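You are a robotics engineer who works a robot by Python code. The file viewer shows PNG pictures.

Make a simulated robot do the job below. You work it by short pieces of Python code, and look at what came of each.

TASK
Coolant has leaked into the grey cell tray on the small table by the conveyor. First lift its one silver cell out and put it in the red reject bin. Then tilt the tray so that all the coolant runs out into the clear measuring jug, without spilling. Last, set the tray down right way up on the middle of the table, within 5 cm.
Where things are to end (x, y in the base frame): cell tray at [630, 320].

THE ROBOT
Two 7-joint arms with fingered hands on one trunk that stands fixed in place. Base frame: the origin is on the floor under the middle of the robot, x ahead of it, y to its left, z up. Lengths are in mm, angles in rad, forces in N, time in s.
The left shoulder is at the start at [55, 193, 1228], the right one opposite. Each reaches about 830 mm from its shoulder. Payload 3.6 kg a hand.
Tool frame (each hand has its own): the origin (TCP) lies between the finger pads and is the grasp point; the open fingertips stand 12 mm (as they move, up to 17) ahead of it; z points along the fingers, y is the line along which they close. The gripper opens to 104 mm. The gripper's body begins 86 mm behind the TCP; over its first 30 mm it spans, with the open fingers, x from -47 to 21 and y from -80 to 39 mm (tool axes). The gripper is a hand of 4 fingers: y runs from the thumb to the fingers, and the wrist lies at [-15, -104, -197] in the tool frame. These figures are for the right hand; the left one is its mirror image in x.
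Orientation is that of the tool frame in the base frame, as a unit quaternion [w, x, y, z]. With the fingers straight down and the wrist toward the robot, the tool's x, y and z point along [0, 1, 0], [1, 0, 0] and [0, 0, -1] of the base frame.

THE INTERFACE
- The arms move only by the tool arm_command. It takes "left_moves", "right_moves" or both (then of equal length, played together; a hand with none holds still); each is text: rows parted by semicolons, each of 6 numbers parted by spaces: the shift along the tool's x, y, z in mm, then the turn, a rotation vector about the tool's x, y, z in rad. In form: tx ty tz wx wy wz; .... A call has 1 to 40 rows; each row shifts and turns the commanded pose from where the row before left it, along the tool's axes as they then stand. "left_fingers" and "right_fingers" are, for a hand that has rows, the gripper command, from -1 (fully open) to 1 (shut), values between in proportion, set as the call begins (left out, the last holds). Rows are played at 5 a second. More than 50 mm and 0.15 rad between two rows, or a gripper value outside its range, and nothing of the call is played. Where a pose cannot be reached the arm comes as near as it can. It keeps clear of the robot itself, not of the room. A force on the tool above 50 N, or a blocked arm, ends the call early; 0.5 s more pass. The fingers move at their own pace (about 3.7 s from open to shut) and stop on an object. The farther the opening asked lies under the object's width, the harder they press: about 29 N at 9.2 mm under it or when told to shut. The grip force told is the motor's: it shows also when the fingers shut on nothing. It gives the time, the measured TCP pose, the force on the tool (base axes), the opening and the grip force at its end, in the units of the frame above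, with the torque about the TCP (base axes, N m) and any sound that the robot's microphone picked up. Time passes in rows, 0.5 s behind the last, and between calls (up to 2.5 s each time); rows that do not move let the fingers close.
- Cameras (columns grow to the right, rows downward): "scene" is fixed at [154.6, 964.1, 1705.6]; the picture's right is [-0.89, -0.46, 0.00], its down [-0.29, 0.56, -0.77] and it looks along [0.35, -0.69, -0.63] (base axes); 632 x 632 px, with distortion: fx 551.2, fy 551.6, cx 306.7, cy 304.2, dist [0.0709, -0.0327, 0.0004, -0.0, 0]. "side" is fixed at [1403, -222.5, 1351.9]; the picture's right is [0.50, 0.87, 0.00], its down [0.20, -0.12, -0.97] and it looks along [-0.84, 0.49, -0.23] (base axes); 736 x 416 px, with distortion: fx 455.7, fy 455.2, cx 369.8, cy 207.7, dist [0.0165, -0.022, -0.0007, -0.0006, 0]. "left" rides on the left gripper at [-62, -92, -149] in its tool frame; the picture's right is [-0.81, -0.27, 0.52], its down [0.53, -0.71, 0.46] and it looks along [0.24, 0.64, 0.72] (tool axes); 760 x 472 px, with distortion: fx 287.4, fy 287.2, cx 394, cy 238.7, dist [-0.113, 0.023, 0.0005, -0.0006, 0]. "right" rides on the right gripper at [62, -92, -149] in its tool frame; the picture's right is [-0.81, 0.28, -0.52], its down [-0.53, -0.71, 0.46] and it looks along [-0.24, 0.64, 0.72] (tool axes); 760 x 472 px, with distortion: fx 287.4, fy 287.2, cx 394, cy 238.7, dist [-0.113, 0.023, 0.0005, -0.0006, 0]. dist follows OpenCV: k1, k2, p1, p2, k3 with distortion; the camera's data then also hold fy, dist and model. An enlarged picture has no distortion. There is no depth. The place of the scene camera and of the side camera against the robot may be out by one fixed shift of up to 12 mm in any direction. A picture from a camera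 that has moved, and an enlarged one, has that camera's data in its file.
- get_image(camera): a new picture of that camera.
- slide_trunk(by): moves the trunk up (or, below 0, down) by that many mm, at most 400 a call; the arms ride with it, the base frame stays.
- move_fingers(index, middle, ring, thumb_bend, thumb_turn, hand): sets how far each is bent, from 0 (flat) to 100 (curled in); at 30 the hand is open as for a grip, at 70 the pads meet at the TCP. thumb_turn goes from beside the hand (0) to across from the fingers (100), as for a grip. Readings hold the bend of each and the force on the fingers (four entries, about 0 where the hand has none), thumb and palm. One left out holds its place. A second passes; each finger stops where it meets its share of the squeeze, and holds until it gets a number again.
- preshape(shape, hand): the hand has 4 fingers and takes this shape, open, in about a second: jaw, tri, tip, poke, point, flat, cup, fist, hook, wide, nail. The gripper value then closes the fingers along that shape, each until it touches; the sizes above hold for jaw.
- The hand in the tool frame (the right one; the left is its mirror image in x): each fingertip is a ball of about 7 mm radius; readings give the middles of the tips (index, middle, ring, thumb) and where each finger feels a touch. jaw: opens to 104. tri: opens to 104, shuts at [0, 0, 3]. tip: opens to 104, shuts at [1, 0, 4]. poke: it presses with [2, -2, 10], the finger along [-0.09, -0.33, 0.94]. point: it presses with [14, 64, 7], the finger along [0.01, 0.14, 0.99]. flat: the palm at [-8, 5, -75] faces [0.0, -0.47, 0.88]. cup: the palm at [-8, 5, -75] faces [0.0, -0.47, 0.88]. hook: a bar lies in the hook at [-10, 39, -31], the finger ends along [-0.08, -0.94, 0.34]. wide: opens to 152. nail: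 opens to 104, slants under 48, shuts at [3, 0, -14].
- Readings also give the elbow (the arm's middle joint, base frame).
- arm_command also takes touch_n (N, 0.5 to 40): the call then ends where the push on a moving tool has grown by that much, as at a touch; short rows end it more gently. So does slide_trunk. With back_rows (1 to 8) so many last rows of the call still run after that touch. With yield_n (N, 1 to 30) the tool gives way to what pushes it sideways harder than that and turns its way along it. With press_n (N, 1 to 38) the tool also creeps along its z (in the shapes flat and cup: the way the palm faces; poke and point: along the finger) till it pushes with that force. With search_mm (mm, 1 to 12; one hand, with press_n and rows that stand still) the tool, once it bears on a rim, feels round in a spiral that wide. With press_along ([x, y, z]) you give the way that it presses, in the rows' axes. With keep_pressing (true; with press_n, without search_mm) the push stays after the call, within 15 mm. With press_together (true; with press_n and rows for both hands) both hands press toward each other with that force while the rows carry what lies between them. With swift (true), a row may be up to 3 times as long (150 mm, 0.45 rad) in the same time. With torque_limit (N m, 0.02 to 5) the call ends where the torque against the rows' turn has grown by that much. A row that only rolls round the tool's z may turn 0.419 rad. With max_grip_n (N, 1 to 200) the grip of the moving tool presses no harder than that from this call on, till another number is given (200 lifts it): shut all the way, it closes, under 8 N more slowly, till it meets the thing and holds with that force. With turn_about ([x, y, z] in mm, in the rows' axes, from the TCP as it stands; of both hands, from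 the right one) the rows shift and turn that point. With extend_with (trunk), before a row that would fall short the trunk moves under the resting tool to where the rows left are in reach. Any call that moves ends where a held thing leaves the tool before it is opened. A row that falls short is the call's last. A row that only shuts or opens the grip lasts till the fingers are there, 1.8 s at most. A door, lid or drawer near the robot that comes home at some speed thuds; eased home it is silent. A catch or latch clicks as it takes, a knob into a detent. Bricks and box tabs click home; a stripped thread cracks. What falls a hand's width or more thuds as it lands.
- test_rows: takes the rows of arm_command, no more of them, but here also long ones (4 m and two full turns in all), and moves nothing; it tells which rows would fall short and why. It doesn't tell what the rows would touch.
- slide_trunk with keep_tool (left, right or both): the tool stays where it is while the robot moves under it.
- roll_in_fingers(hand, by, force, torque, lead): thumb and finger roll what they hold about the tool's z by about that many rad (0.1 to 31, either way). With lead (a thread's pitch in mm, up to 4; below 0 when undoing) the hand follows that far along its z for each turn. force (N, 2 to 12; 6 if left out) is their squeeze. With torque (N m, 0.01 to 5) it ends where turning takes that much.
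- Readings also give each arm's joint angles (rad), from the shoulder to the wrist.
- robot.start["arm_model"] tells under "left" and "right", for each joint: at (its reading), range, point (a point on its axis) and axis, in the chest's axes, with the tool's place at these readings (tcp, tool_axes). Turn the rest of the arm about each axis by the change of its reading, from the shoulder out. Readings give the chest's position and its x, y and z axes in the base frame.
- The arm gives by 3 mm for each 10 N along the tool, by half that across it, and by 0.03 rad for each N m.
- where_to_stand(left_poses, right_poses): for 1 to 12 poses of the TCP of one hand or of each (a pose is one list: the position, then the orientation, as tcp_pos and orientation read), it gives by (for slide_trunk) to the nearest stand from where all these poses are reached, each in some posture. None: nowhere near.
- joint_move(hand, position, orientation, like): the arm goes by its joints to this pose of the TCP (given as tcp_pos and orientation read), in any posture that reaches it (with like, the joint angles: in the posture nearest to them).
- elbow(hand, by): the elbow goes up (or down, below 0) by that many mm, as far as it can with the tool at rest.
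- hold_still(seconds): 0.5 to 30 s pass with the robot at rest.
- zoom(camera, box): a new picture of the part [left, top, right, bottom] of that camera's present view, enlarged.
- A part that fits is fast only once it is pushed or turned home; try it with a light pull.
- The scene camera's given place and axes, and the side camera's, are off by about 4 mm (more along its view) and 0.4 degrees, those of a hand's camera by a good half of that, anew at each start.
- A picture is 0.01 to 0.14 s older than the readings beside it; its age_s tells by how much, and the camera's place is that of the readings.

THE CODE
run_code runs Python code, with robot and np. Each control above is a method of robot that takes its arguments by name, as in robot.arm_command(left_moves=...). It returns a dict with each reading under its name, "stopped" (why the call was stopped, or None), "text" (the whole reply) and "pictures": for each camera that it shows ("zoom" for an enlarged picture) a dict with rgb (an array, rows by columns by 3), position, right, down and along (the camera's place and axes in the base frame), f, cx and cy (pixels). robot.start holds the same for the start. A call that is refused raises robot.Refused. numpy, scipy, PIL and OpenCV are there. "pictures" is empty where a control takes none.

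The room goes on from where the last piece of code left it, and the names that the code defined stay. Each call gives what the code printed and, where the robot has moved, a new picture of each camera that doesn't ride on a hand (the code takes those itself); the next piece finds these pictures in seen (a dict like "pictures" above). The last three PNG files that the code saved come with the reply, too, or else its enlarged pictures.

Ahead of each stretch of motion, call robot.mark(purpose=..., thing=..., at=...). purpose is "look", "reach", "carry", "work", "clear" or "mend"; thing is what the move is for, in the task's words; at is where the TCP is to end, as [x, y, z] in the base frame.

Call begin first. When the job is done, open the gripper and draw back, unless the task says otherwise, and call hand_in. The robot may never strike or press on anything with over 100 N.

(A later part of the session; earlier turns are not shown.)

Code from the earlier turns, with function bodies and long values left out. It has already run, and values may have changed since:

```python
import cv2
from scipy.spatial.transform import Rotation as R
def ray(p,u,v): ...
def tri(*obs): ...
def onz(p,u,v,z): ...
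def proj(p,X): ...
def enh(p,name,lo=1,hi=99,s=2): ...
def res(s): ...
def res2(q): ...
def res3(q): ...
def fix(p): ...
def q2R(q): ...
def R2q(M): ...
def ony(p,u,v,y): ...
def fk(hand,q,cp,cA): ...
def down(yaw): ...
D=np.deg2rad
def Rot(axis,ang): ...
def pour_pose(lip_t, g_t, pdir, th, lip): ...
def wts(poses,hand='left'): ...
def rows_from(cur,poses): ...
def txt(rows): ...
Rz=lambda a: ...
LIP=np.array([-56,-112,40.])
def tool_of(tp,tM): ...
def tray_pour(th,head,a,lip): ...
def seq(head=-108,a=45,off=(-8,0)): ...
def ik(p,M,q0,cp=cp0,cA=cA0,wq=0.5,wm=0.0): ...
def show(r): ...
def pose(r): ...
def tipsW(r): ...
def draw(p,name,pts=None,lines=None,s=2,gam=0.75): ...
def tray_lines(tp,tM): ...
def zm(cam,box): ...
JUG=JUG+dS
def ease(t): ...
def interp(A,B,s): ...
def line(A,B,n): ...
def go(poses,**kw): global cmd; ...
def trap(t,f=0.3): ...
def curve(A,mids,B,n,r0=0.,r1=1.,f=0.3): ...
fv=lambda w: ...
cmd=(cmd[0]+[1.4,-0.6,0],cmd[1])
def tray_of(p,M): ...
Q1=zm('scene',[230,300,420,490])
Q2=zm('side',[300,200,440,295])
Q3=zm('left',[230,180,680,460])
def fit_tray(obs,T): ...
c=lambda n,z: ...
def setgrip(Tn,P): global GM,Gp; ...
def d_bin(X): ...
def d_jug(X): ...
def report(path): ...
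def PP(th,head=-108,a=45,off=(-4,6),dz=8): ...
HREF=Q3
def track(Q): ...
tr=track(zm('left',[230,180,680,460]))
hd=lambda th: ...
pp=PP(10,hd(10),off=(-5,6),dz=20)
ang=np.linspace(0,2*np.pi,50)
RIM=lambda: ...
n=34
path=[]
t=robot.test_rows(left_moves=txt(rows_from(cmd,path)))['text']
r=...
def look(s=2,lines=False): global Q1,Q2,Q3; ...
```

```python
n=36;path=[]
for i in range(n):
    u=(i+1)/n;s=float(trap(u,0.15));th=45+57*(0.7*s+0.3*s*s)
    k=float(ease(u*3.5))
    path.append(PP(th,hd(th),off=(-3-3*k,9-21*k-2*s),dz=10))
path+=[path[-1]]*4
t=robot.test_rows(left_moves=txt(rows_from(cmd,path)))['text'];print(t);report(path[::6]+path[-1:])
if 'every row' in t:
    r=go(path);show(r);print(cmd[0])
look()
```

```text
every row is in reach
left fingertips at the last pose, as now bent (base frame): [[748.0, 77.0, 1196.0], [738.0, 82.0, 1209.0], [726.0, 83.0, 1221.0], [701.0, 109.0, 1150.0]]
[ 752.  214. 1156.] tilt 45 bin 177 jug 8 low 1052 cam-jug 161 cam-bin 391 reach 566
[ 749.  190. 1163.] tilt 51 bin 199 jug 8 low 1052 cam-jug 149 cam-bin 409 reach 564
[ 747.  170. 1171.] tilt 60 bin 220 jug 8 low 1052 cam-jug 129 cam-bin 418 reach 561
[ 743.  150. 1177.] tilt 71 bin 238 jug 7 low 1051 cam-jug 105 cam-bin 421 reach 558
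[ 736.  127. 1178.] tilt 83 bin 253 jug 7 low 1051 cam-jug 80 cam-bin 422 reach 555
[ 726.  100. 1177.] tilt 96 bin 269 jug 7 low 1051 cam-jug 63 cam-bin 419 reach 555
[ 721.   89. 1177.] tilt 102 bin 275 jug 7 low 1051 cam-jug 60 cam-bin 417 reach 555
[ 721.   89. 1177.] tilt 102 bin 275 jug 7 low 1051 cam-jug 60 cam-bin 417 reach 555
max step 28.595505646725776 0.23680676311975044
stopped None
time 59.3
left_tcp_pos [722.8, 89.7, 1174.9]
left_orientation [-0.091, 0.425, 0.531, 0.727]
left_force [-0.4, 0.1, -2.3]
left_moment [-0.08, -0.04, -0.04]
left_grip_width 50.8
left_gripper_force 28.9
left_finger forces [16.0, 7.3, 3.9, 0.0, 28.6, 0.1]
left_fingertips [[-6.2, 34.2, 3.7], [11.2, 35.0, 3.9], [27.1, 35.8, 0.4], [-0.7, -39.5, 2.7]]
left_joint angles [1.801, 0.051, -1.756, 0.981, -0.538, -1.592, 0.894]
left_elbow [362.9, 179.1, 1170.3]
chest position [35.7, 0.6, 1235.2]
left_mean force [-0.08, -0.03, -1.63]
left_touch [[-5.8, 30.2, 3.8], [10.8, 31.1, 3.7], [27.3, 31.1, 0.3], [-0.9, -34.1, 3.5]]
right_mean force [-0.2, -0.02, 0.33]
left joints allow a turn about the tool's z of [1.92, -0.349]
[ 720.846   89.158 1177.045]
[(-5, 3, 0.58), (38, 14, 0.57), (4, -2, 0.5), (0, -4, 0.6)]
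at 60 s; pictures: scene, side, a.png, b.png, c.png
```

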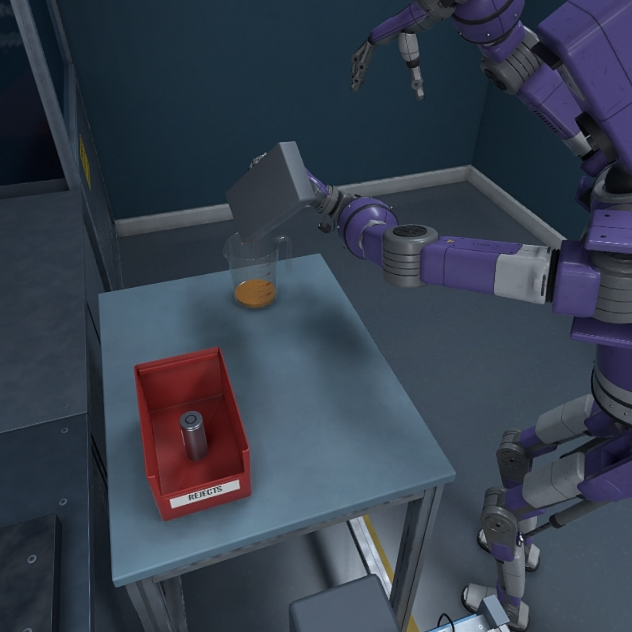

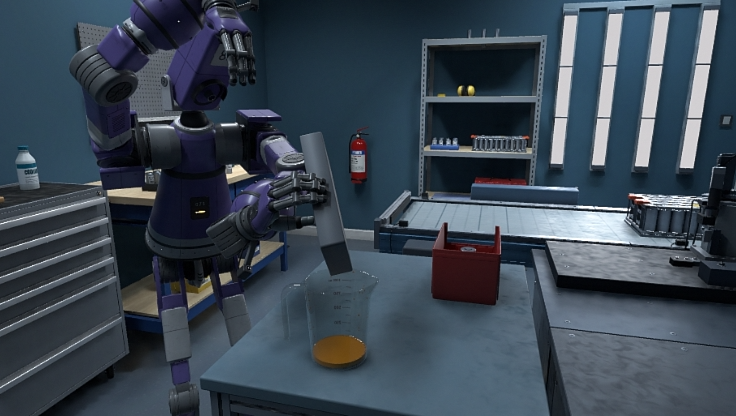

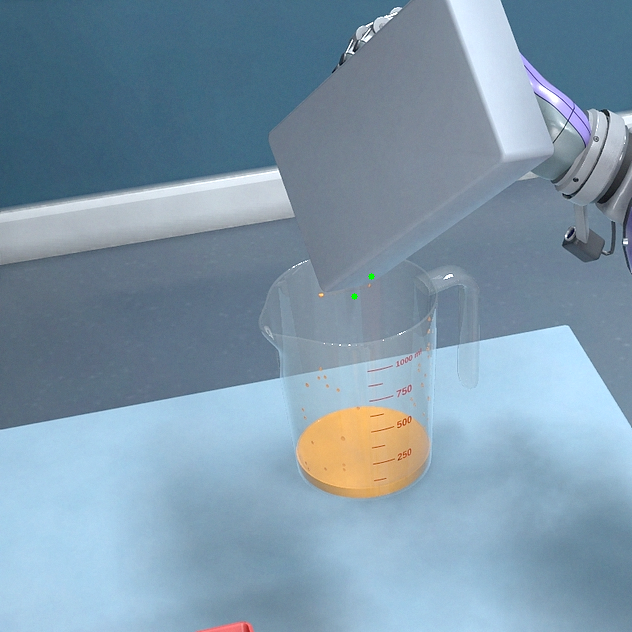

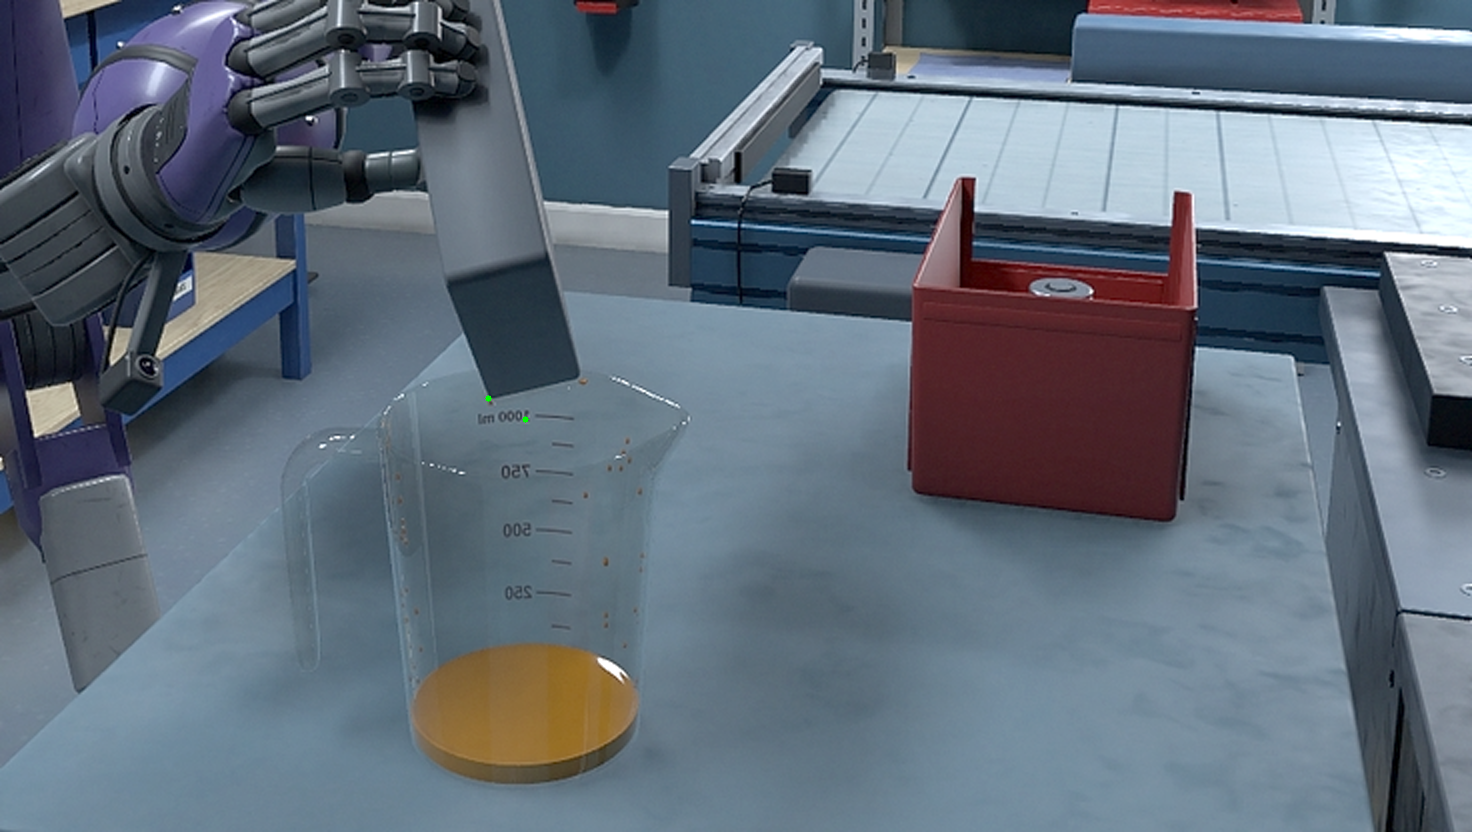

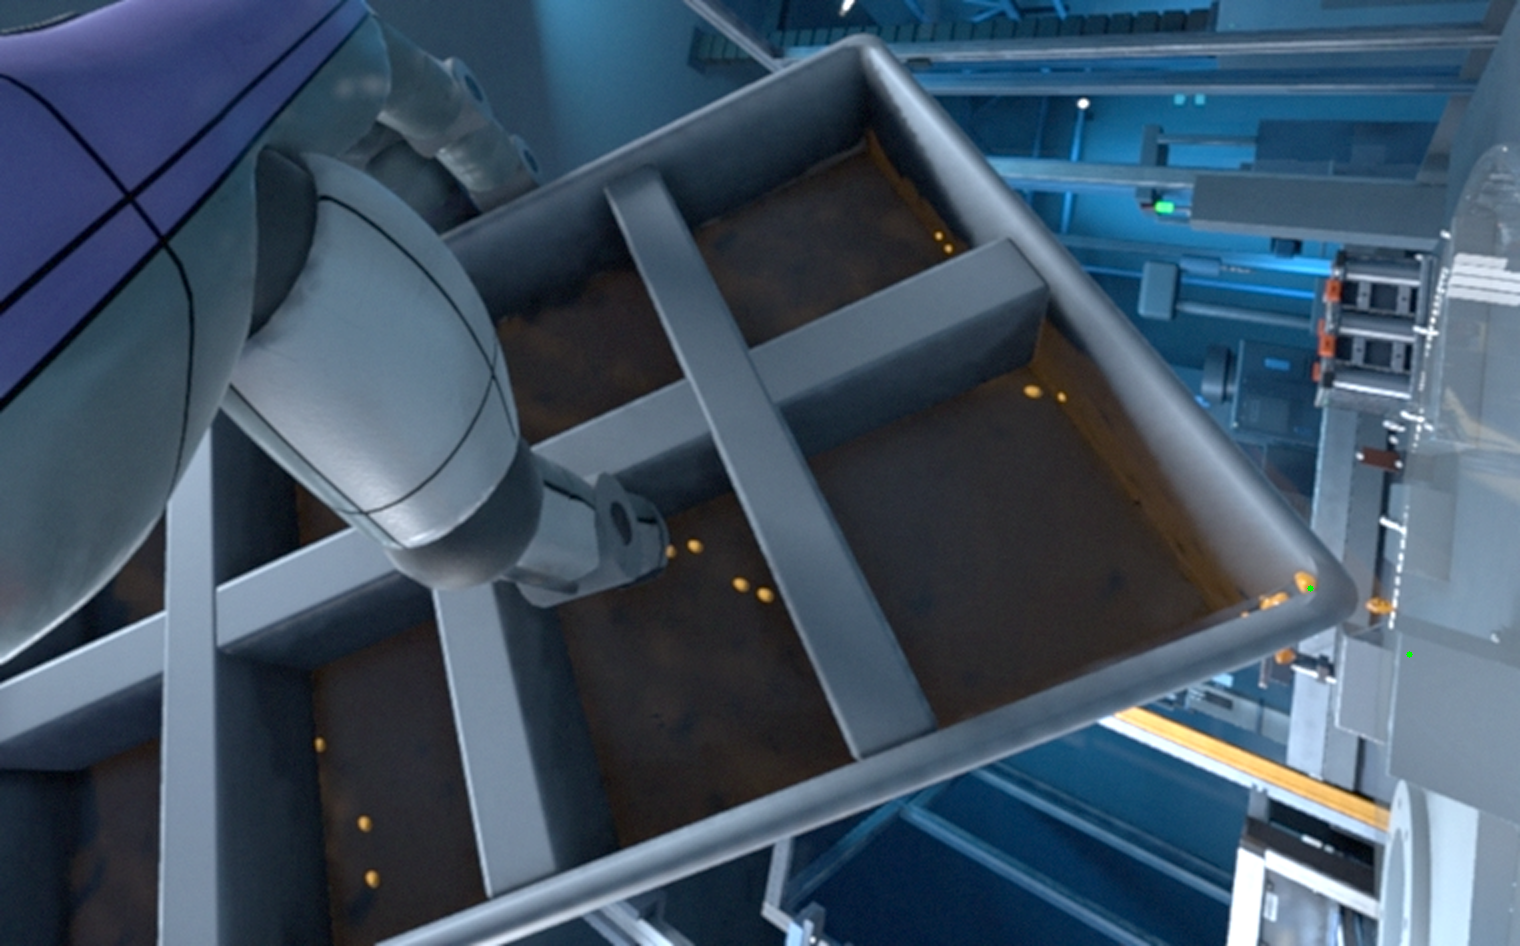

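```python
r=robot.hold_still(seconds=3);print(r.get('left_mean force'),r['left_force'])
look()
TF=(np.array([632,301,900.]),Rz(D(-45)))
fin=tool_of(TF[0]+[0,0,12],TF[1])
def back_path():
    keys=[cmd]
    for th in (90,75,60,45,30):
        k=(102-th)/72
        keys.append(PP(th,hd(th),off=(-6-4*k,-14+14*k),dz=10+12*k))
    keys.append(tool_of(np.array([690,262,1105.]),Rot([1,0,0],D(8))@Rz(D(5))))
    keys.append(tool_of(np.array([645,286,1070.]),Rz(D(-32))))
    keys.append(tool_of(np.array([634,296,1015.]),Rz(D(-45))))
    keys.append(tool_of(np.array([633,299,960.]),Rz(D(-45))))
    keys.append(fin)
    dense=[keys[0]]
    for A,B in zip(keys[:-1],keys[1:]):
        rw=rows_from(A,[B])[0];m=max(2,int(round(10*np.hypot(np.linalg.norm(rw[:3])/24,np.linalg.norm(rw[3:])/0.135))))
        dense+=[interp(A,B,(i+1)/m) for i in range(m)]
    P=np.array([d[0] for d in dense]);Qs=R.from_matrix([d[1] for d in dense]).as_quat()
    for i in range(1,len(Qs)):
        if Qs[i]@Qs[i-1]<0: Qs[i]*=-1
    from scipy.ndimage import gaussian_filter1d
    X=np.pad(np.c_[P,Qs],((40,40),(0,0)),mode='reflect',reflect_type='odd');X=gaussian_filter1d(X,9,axis=0)[40:-40]
    out=[]
    for i in range(40):
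        s=float(trap((i+1)/40,0.14))*(len(X)-1);x=np.array([np.interp(s,np.arange(len(X)),X[:,j]) for j in range(7)])
        out.append((x[:3],R.from_quat(x[3:]).as_matrix()))
    return out
path=back_path();report(path)
print(robot.test_rows(left_moves=txt(rows_from(cmd,path[1:]+[tool_of(TF[0]-[0,0,6],TF[1])])))['text'])
```

```text
[0.03, 0.1, -1.98] [-0.3, -0.2, -2.3]
[(-5, 3, 0.58), (38, 15, 0.57), (4, -2, 0.52), (0, -4, 0.6)]
[ 721.   90. 1177.] tilt 102 bin 275 jug 7 low 1051 cam-jug 60 cam-bin 417 reach 555
[ 722.   93. 1177.] tilt 100 bin 273 jug 7 low 1051 cam-jug 60 cam-bin 417 reach 555
[ 724.   98. 1177.] tilt 98 bin 270 jug 7 low 1051 cam-jug 62 cam-bin 418 reach 554
[ 727.  105. 1178.] tilt 95 bin 266 jug 8 low 1052 cam-jug 64 cam-bin 418 reach 553
[ 730.  114. 1178.] tilt 90 bin 261 jug 9 low 1053 cam-jug 69 cam-bin 419 reach 553
[ 733.  125. 1179.] tilt 85 bin 254 jug 9 low 1053 cam-jug 77 cam-bin 419 reach 552
[ 736.  136. 1180.] tilt 80 bin 248 jug 10 low 1054 cam-jug 88 cam-bin 419 reach 552
[ 739.  147. 1181.] tilt 75 bin 241 jug 11 low 1055 cam-jug 100 cam-bin 419 reach 553
[ 741.  158. 1180.] tilt 69 bin 233 jug 11 low 1055 cam-jug 113 cam-bin 418 reach 554
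[ 743.  169. 1179.] tilt 64 bin 225 jug 13 low 1057 cam-jug 126 cam-bin 416 reach 555
[ 744.  179. 1176.] tilt 59 bin 216 jug 14 low 1058 cam-jug 139 cam-bin 414 reach 557
[ 745.  189. 1172.] tilt 53 bin 207 jug 15 low 1059 cam-jug 152 cam-bin 411 reach 559
[ 745.  198. 1167.] tilt 47 bin 196 jug 16 low 1060 cam-jug 164 cam-bin 407 reach 561
[ 745.  206. 1161.] tilt 42 bin 185 jug 17 low 1061 cam-jug 175 cam-bin 403 reach 563
[ 744.  213. 1155.] tilt 36 bin 174 jug 18 low 1062 cam-jug 185 cam-bin 397 reach 565
[ 743.  219. 1149.] tilt 31 bin 162 jug 20 low 1064 cam-jug 194 cam-bin 390 reach 564
[ 740.  224. 1143.] tilt 27 bin 151 jug 23 low 1067 cam-jug 201 cam-bin 382 reach 562
[ 736.  227. 1139.] tilt 23 bin 140 jug 27 low 1071 cam-jug 209 cam-bin 374 reach 559
[ 732.  230. 1135.] tilt 19 bin 130 jug 31 low 1075 cam-jug 217 cam-bin 365 reach 558
[ 728.  233. 1131.] tilt 15 bin 119 jug 36 low 1079 cam-jug 224 cam-bin 355 reach 560
[ 723.  235. 1127.] tilt 11 bin 109 jug 41 low 1083 cam-jug 231 cam-bin 346 reach 563
[ 717.  238. 1123.] tilt 9 bin 99 jug 43 low 1085 cam-jug 236 cam-bin 336 reach 565
[ 710.  240. 1119.] tilt 7 bin 90 jug 42 low 1085 cam-jug 240 cam-bin 325 reach 564
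[ 700.  242. 1114.] tilt 6 bin 82 jug 39 low 1083 cam-jug 244 cam-bin 315 reach 562
[ 691.  244. 1110.] tilt 4 bin 74 jug 36 low 1080 cam-jug 249 cam-bin 304 reach 561
[ 682.  245. 1105.] tilt 3 bin 67 jug 34 low 1077 cam-jug 254 cam-bin 294 reach 560
[ 672.  247. 1100.] tilt 2 bin 59 jug 37 low 1074 cam-jug 260 cam-bin 285 reach 561
[ 663.  249. 1094.] tilt 1 bin 51 jug 45 low 1070 cam-jug 264 cam-bin 274 reach 563
[ 656.  251. 1084.] tilt 0 bin 40 jug 55 low 1061 cam-jug 265 cam-bin 262 reach 565
[ 649.  254. 1071.] tilt 0 bin 28 jug 64 low 1048 cam-jug 262 cam-bin 248 reach 567
[ 644.  256. 1055.] tilt 0 bin 18 jug 73 low 1033 cam-jug 257 cam-bin 232 reach 568
[ 640.  258. 1038.] tilt 0 bin 18 jug 80 low 1016 cam-jug 252 cam-bin 216 reach 570
[ 638.  260. 1020.] tilt 0 bin 19 jug 84 low 997 cam-jug 244 cam-bin 200 reach 571
[ 637.  261. 1000.] tilt 0 bin 18 jug 85 low 977 cam-jug 235 cam-bin 185 reach 572
[636. 262. 980.] tilt 0 bin 17 jug 86 low 958 cam-jug 227 cam-bin 170 reach 574
[636. 263. 964.] tilt 0 bin 16 jug 87 low 941 cam-jug 222 cam-bin 160 reach 575
[636. 263. 951.] tilt 0 bin 16 jug 88 low 928 cam-jug 218 cam-bin 152 reach 577
[635. 263. 942.] tilt 0 bin 15 jug 88 low 919 cam-jug 216 cam-bin 147 reach 578
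[635. 264. 936.] tilt 0 bin 15 jug 88 low 914 cam-jug 215 cam-bin 144 reach 579
[635. 264. 934.] tilt 0 bin 15 jug 88 low 912 cam-jug 215 cam-bin 143 reach 580
max step 19.974861907005458 0.10949256707259464
every row is in reach
left fingertips at the last pose, as now bent (base frame): [[655.0, 236.0, 913.0], [668.0, 247.0, 910.0], [680.0, 258.0, 911.0], [608.0, 291.0, 914.0]]
at 64 s; pictures: scene, side, a.png, b.png, c.png
```

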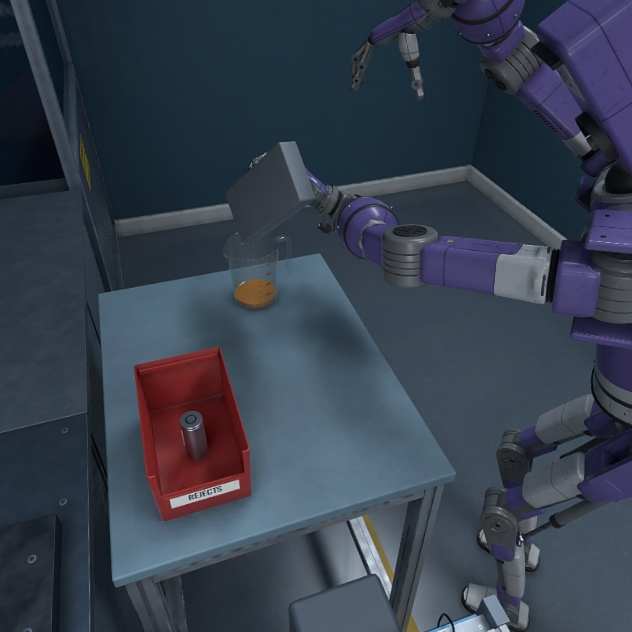

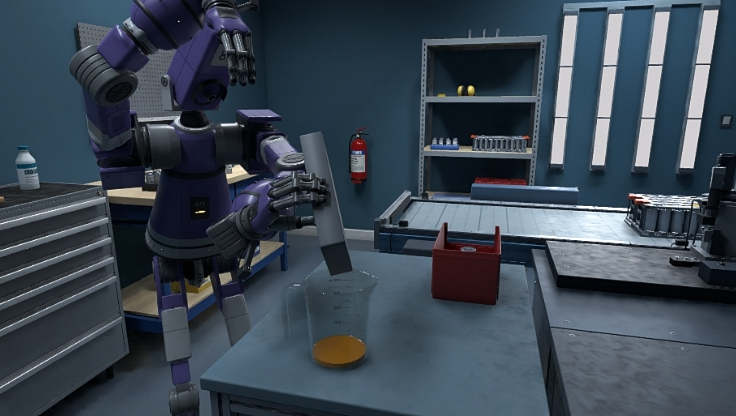

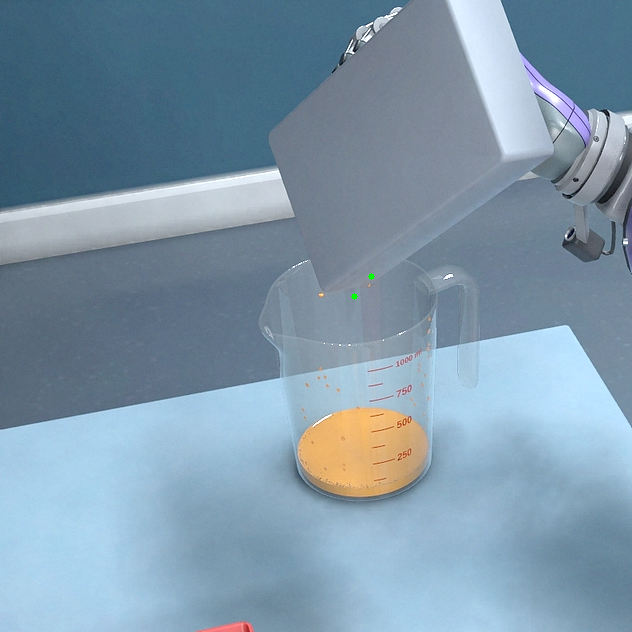

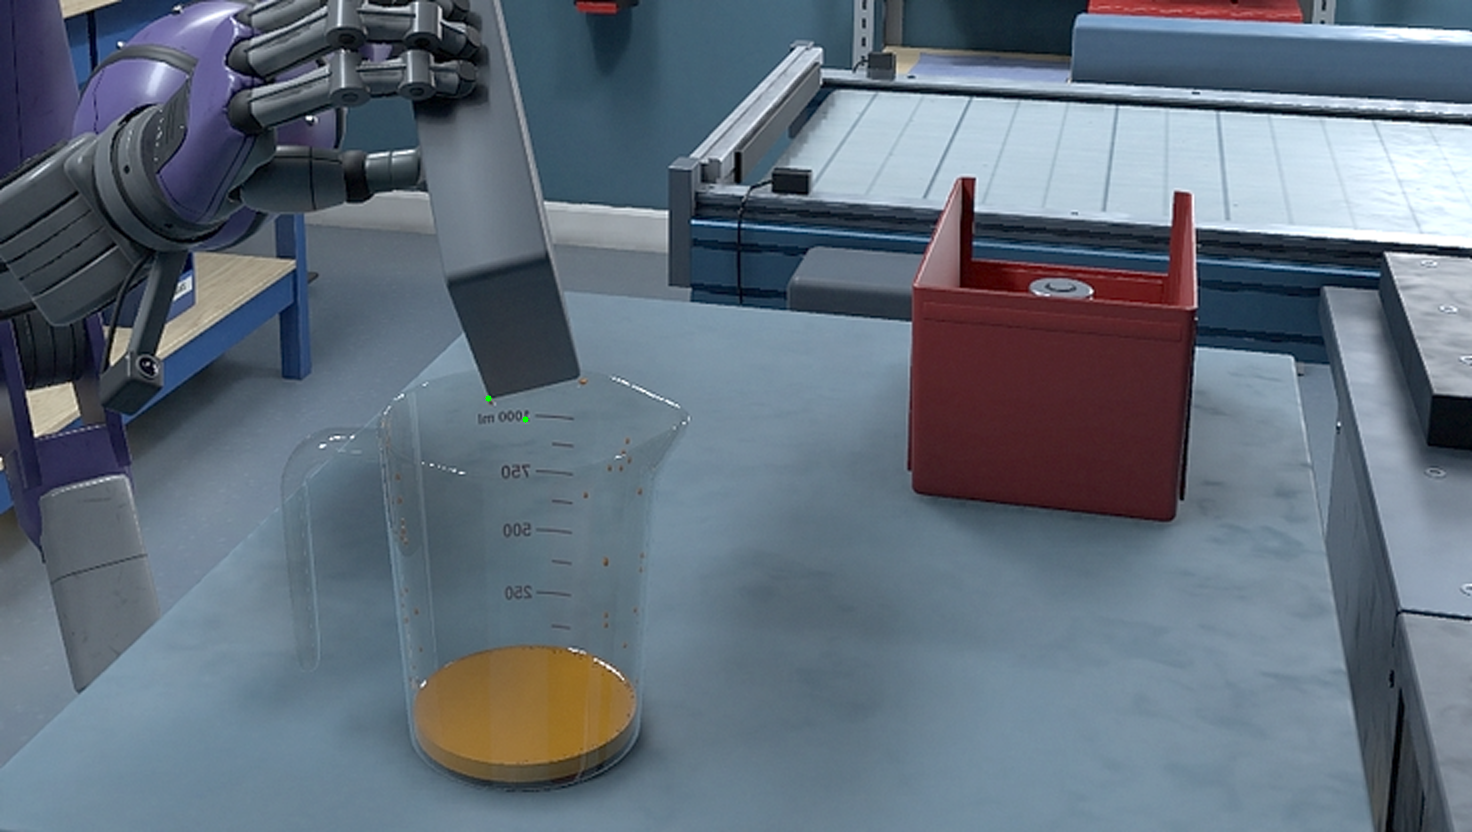

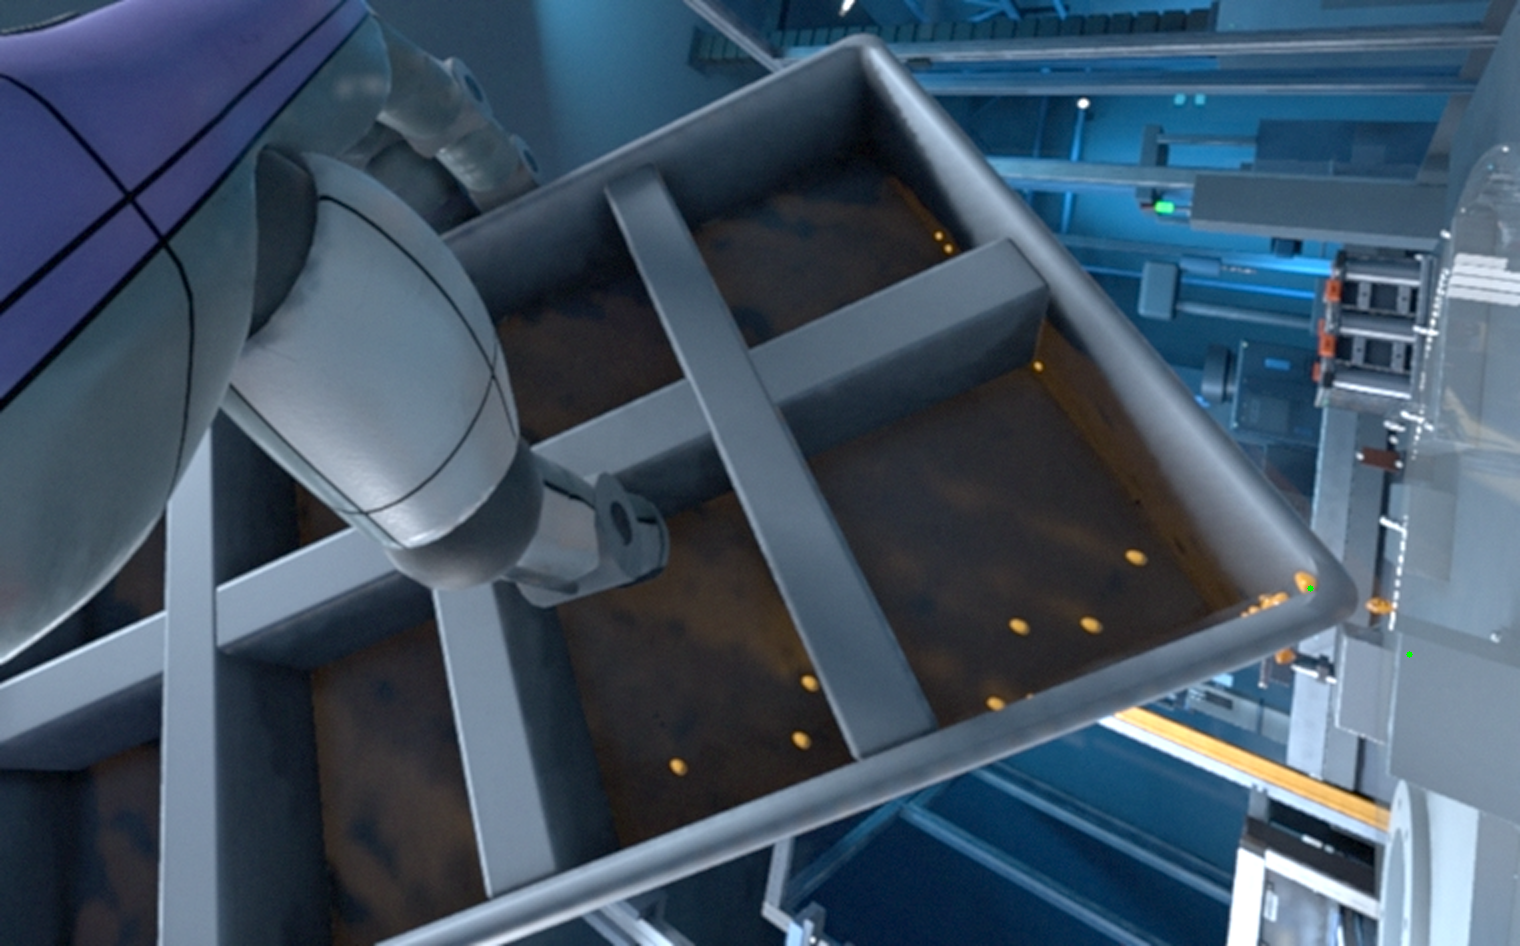

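```python
robot.mark(purpose='carry',thing='grey cell tray',at=[float(v) for v in tool_of(*TF)[0]])
r=go(path);show(r);print(cmd[0])
Q1=zm('scene',[100,220,340,460]);Q2=zm('side',[290,220,540,370]);Q3=zm('left',[230,180,680,460]);print(track(Q3))
for p,n,k in ((Q1,'a.png',1),(Q2,'b.png',2),(Q3,'c.png',1)): draw(p,n,None,tray_lines(*tray_of(*cmd)),s=k)
```

```text
stopped None
time 71.8
left_tcp_pos [636.1, 264.0, 933.0]
left_orientation [0.028, 0.918, 0.387, -0.082]
left_force [-0.1, -1.6, -1.8]
left_moment [-0.07, 0.0, 0.01]
left_grip_width 50.7
left_gripper_force 29.3
left_finger forces [16.7, 7.4, 3.8, 0.0, 27.8, 0.0]
left_fingertips [[-6.2, 34.2, 3.7], [9.9, 34.7, 4.6], [26.4, 35.6, 1.5], [-0.7, -39.5, 2.7]]
left_joint angles [1.456, 0.534, -0.583, 0.759, 1.335, -1.351, -0.792]
left_elbow [308.0, 336.1, 1114.5]
chest position [36.7, 0.7, 1235.8]
left_touch [[-5.9, 31.0, 4.5], [9.8, 30.8, 4.7], [26.8, 31.5, 1.4], [0.3, -34.0, 3.3]]
left joints allow a turn about the tool's z of [0.175, -2.269]
[635.258 263.793 934.392]
[(1, -1, 0.94), (3, 1, 0.93), (1, -1, 0.92), (0, 1, 0.93)]
at 72 s; pictures: scene, side, a.png, b.png, c.png
```

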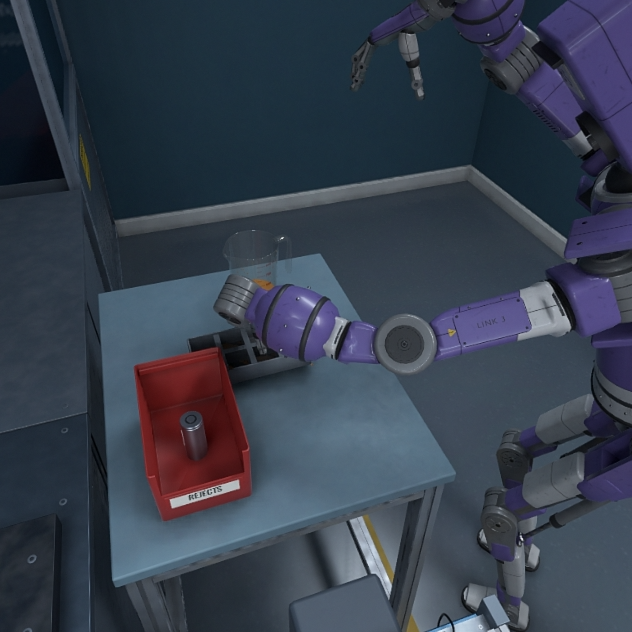

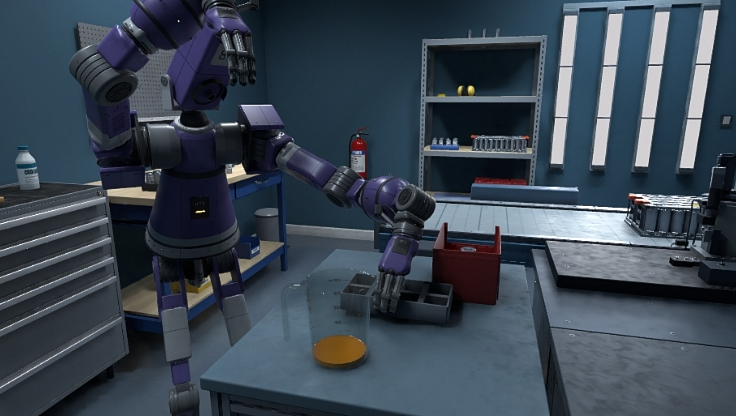

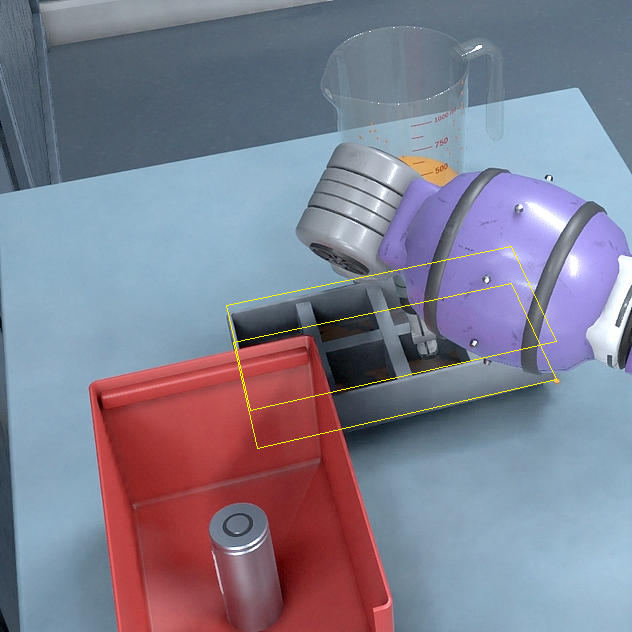

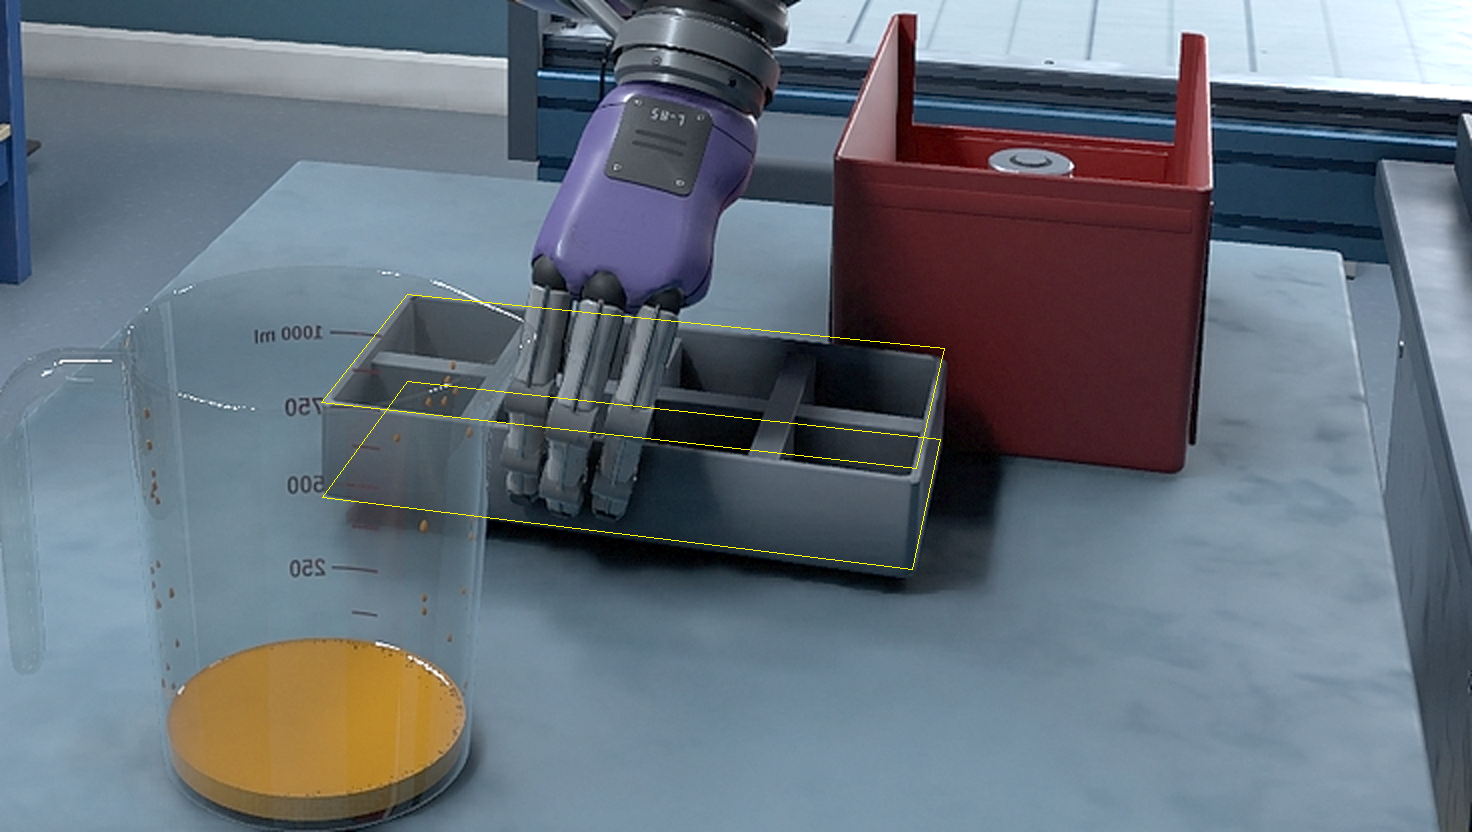

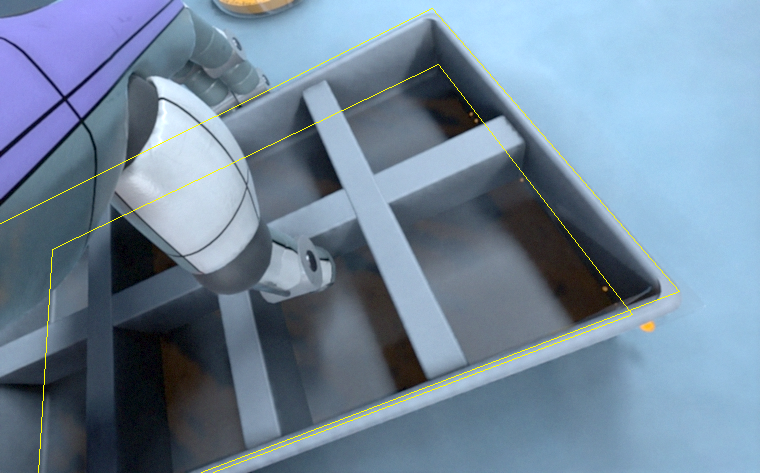

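```python
c0=cmd
r=go([(c0[0]-[0,0,2*(i+1)],c0[1]) for i in range(7)],touch_n=3.5);show(r)
Q2=zm('side',[290,220,540,370]);draw(Q2,'b.png',None,tray_lines(*TF)[:1])
```

```text
stopped stopped in row 7 (left hand): the force on the tool changed by as much as was asked; the commanded pose now lies on the row's line, as far along as the tool got
time 73.9
left_tcp_pos [635.4, 263.8, 922.5]
left_orientation [0.028, 0.919, 0.386, -0.079]
left_force [0.7, 0.1, -0.6]
left_moment [-0.1, -0.06, -0.03]
left_grip_width 50.7
left_gripper_force 28.8
left_finger forces [16.8, 7.4, 3.8, 0.1, 27.7, 0.1]
left_fingertips [[-6.2, 34.2, 3.7], [9.9, 34.7, 4.6], [27.2, 36.7, 0.4], [-0.8, -39.3, 3.4]]
left_joint angles [1.445, 0.525, -0.581, 0.742, 1.33, -1.333, -0.813]
left_elbow [306.3, 336.3, 1113.4]
chest position [36.4, 0.6, 1235.7]
left_touch [[-5.8, 30.7, 4.4], [10.0, 30.6, 3.4], [26.7, 31.1, 0.6], [-1.4, -34.0, 3.1]]
left joints allow a turn about the tool's z of [0.175, -2.269]
stopped in row 7 (left hand) the force on the tool changed by as much as was asked; the commanded pose now lies on the row's line, as far along as the tool got
at 74 s; pictures: scene, side, b.png
```

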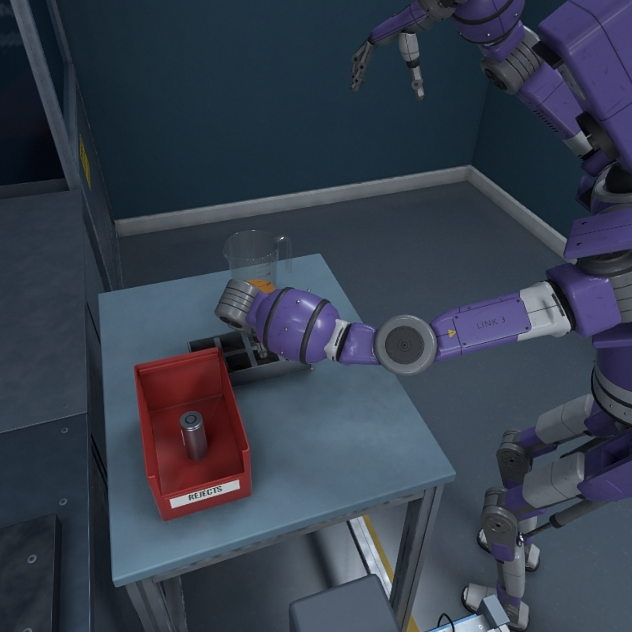

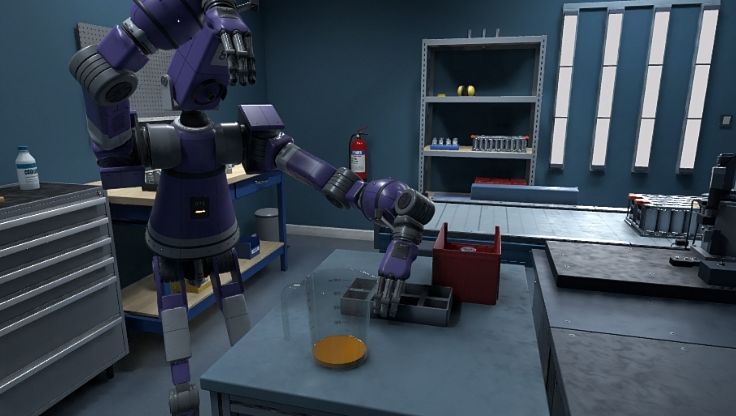

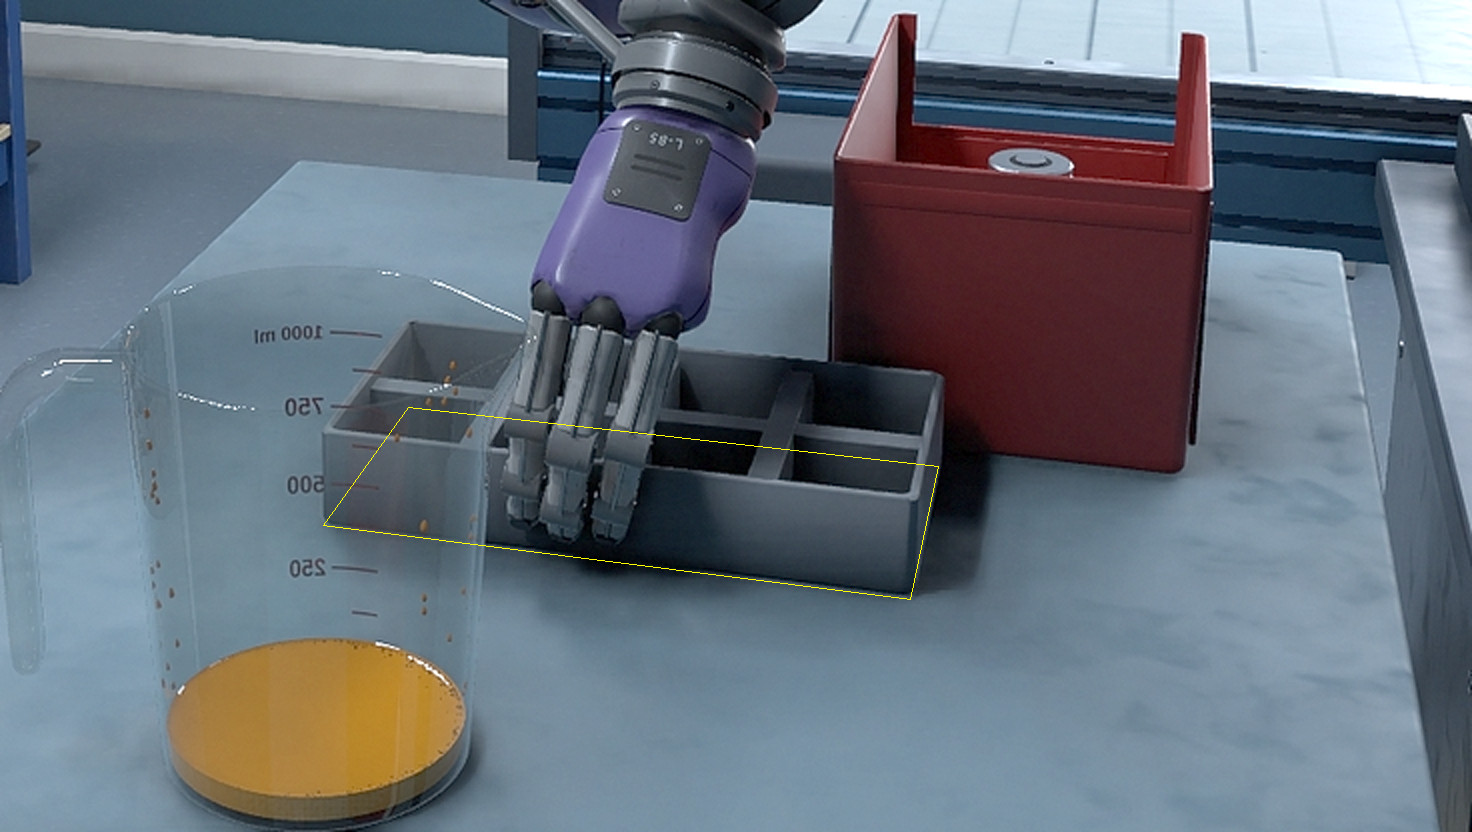

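```python
end=(np.array([500,270,1120.]),down(D(-25)))
path=[cmd]*4+curve(cmd,[cmd[0]+[0,0,60],cmd[0]+[0,0,140]],end,11,0.3,1)
t=robot.test_rows(left_moves=txt(rows_from(cmd,path)))['text'];print(t)
if 'every row' in t:
    robot.mark(purpose='clear',thing='grey cell tray',at=[500,270,1120])
    r=go(path,left_fingers=-1);show(r)
Q1=zm('scene',[90,215,470,595]);Q2=zm('side',[250,220,560,395]);Q3=zm('left',[300,90,760,380])
draw(Q1,'a.png');draw(Q2,'b.png',[[630,320,935]],tray_lines(*TF)[1:]+[RIM()]);draw(Q3,'c.png')
```

```text
every row is in reach
left fingertips at the last pose, as now bent (base frame): [[529.0, 251.0, 1118.0], [537.0, 265.0, 1118.0], [545.0, 280.0, 1122.0], [465.0, 287.0, 1119.0]]
stopped None
time 79.0
left_tcp_pos [499.4, 271.2, 1123.0]
left_orientation [0.003, 0.845, 0.535, -0.003]
left_force [-0.1, -0.4, 0.1]
left_moment [0.0, -0.01, 0.0]
left_grip_width 95.6
left_gripper_force 0.0
left_finger forces [0.0, 0.0, 0.0, 0.0, 0.0, 0.1]
left_fingertips [[-6.3, 58.1, 3.3], [10.5, 59.1, 4.4], [26.9, 59.7, 0.1], [0.3, -60.5, 0.6]]
left_joint angles [1.33, 1.009, -0.417, 1.916, 1.297, -1.593, 0.18]
left_elbow [214.2, 449.7, 1144.5]
chest position [36.5, 0.6, 1235.7]
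left joints allow a turn about the tool's z of [2.793, -3.142]
at 80 s; pictures: scene, side, a.png, b.png, c.png
```

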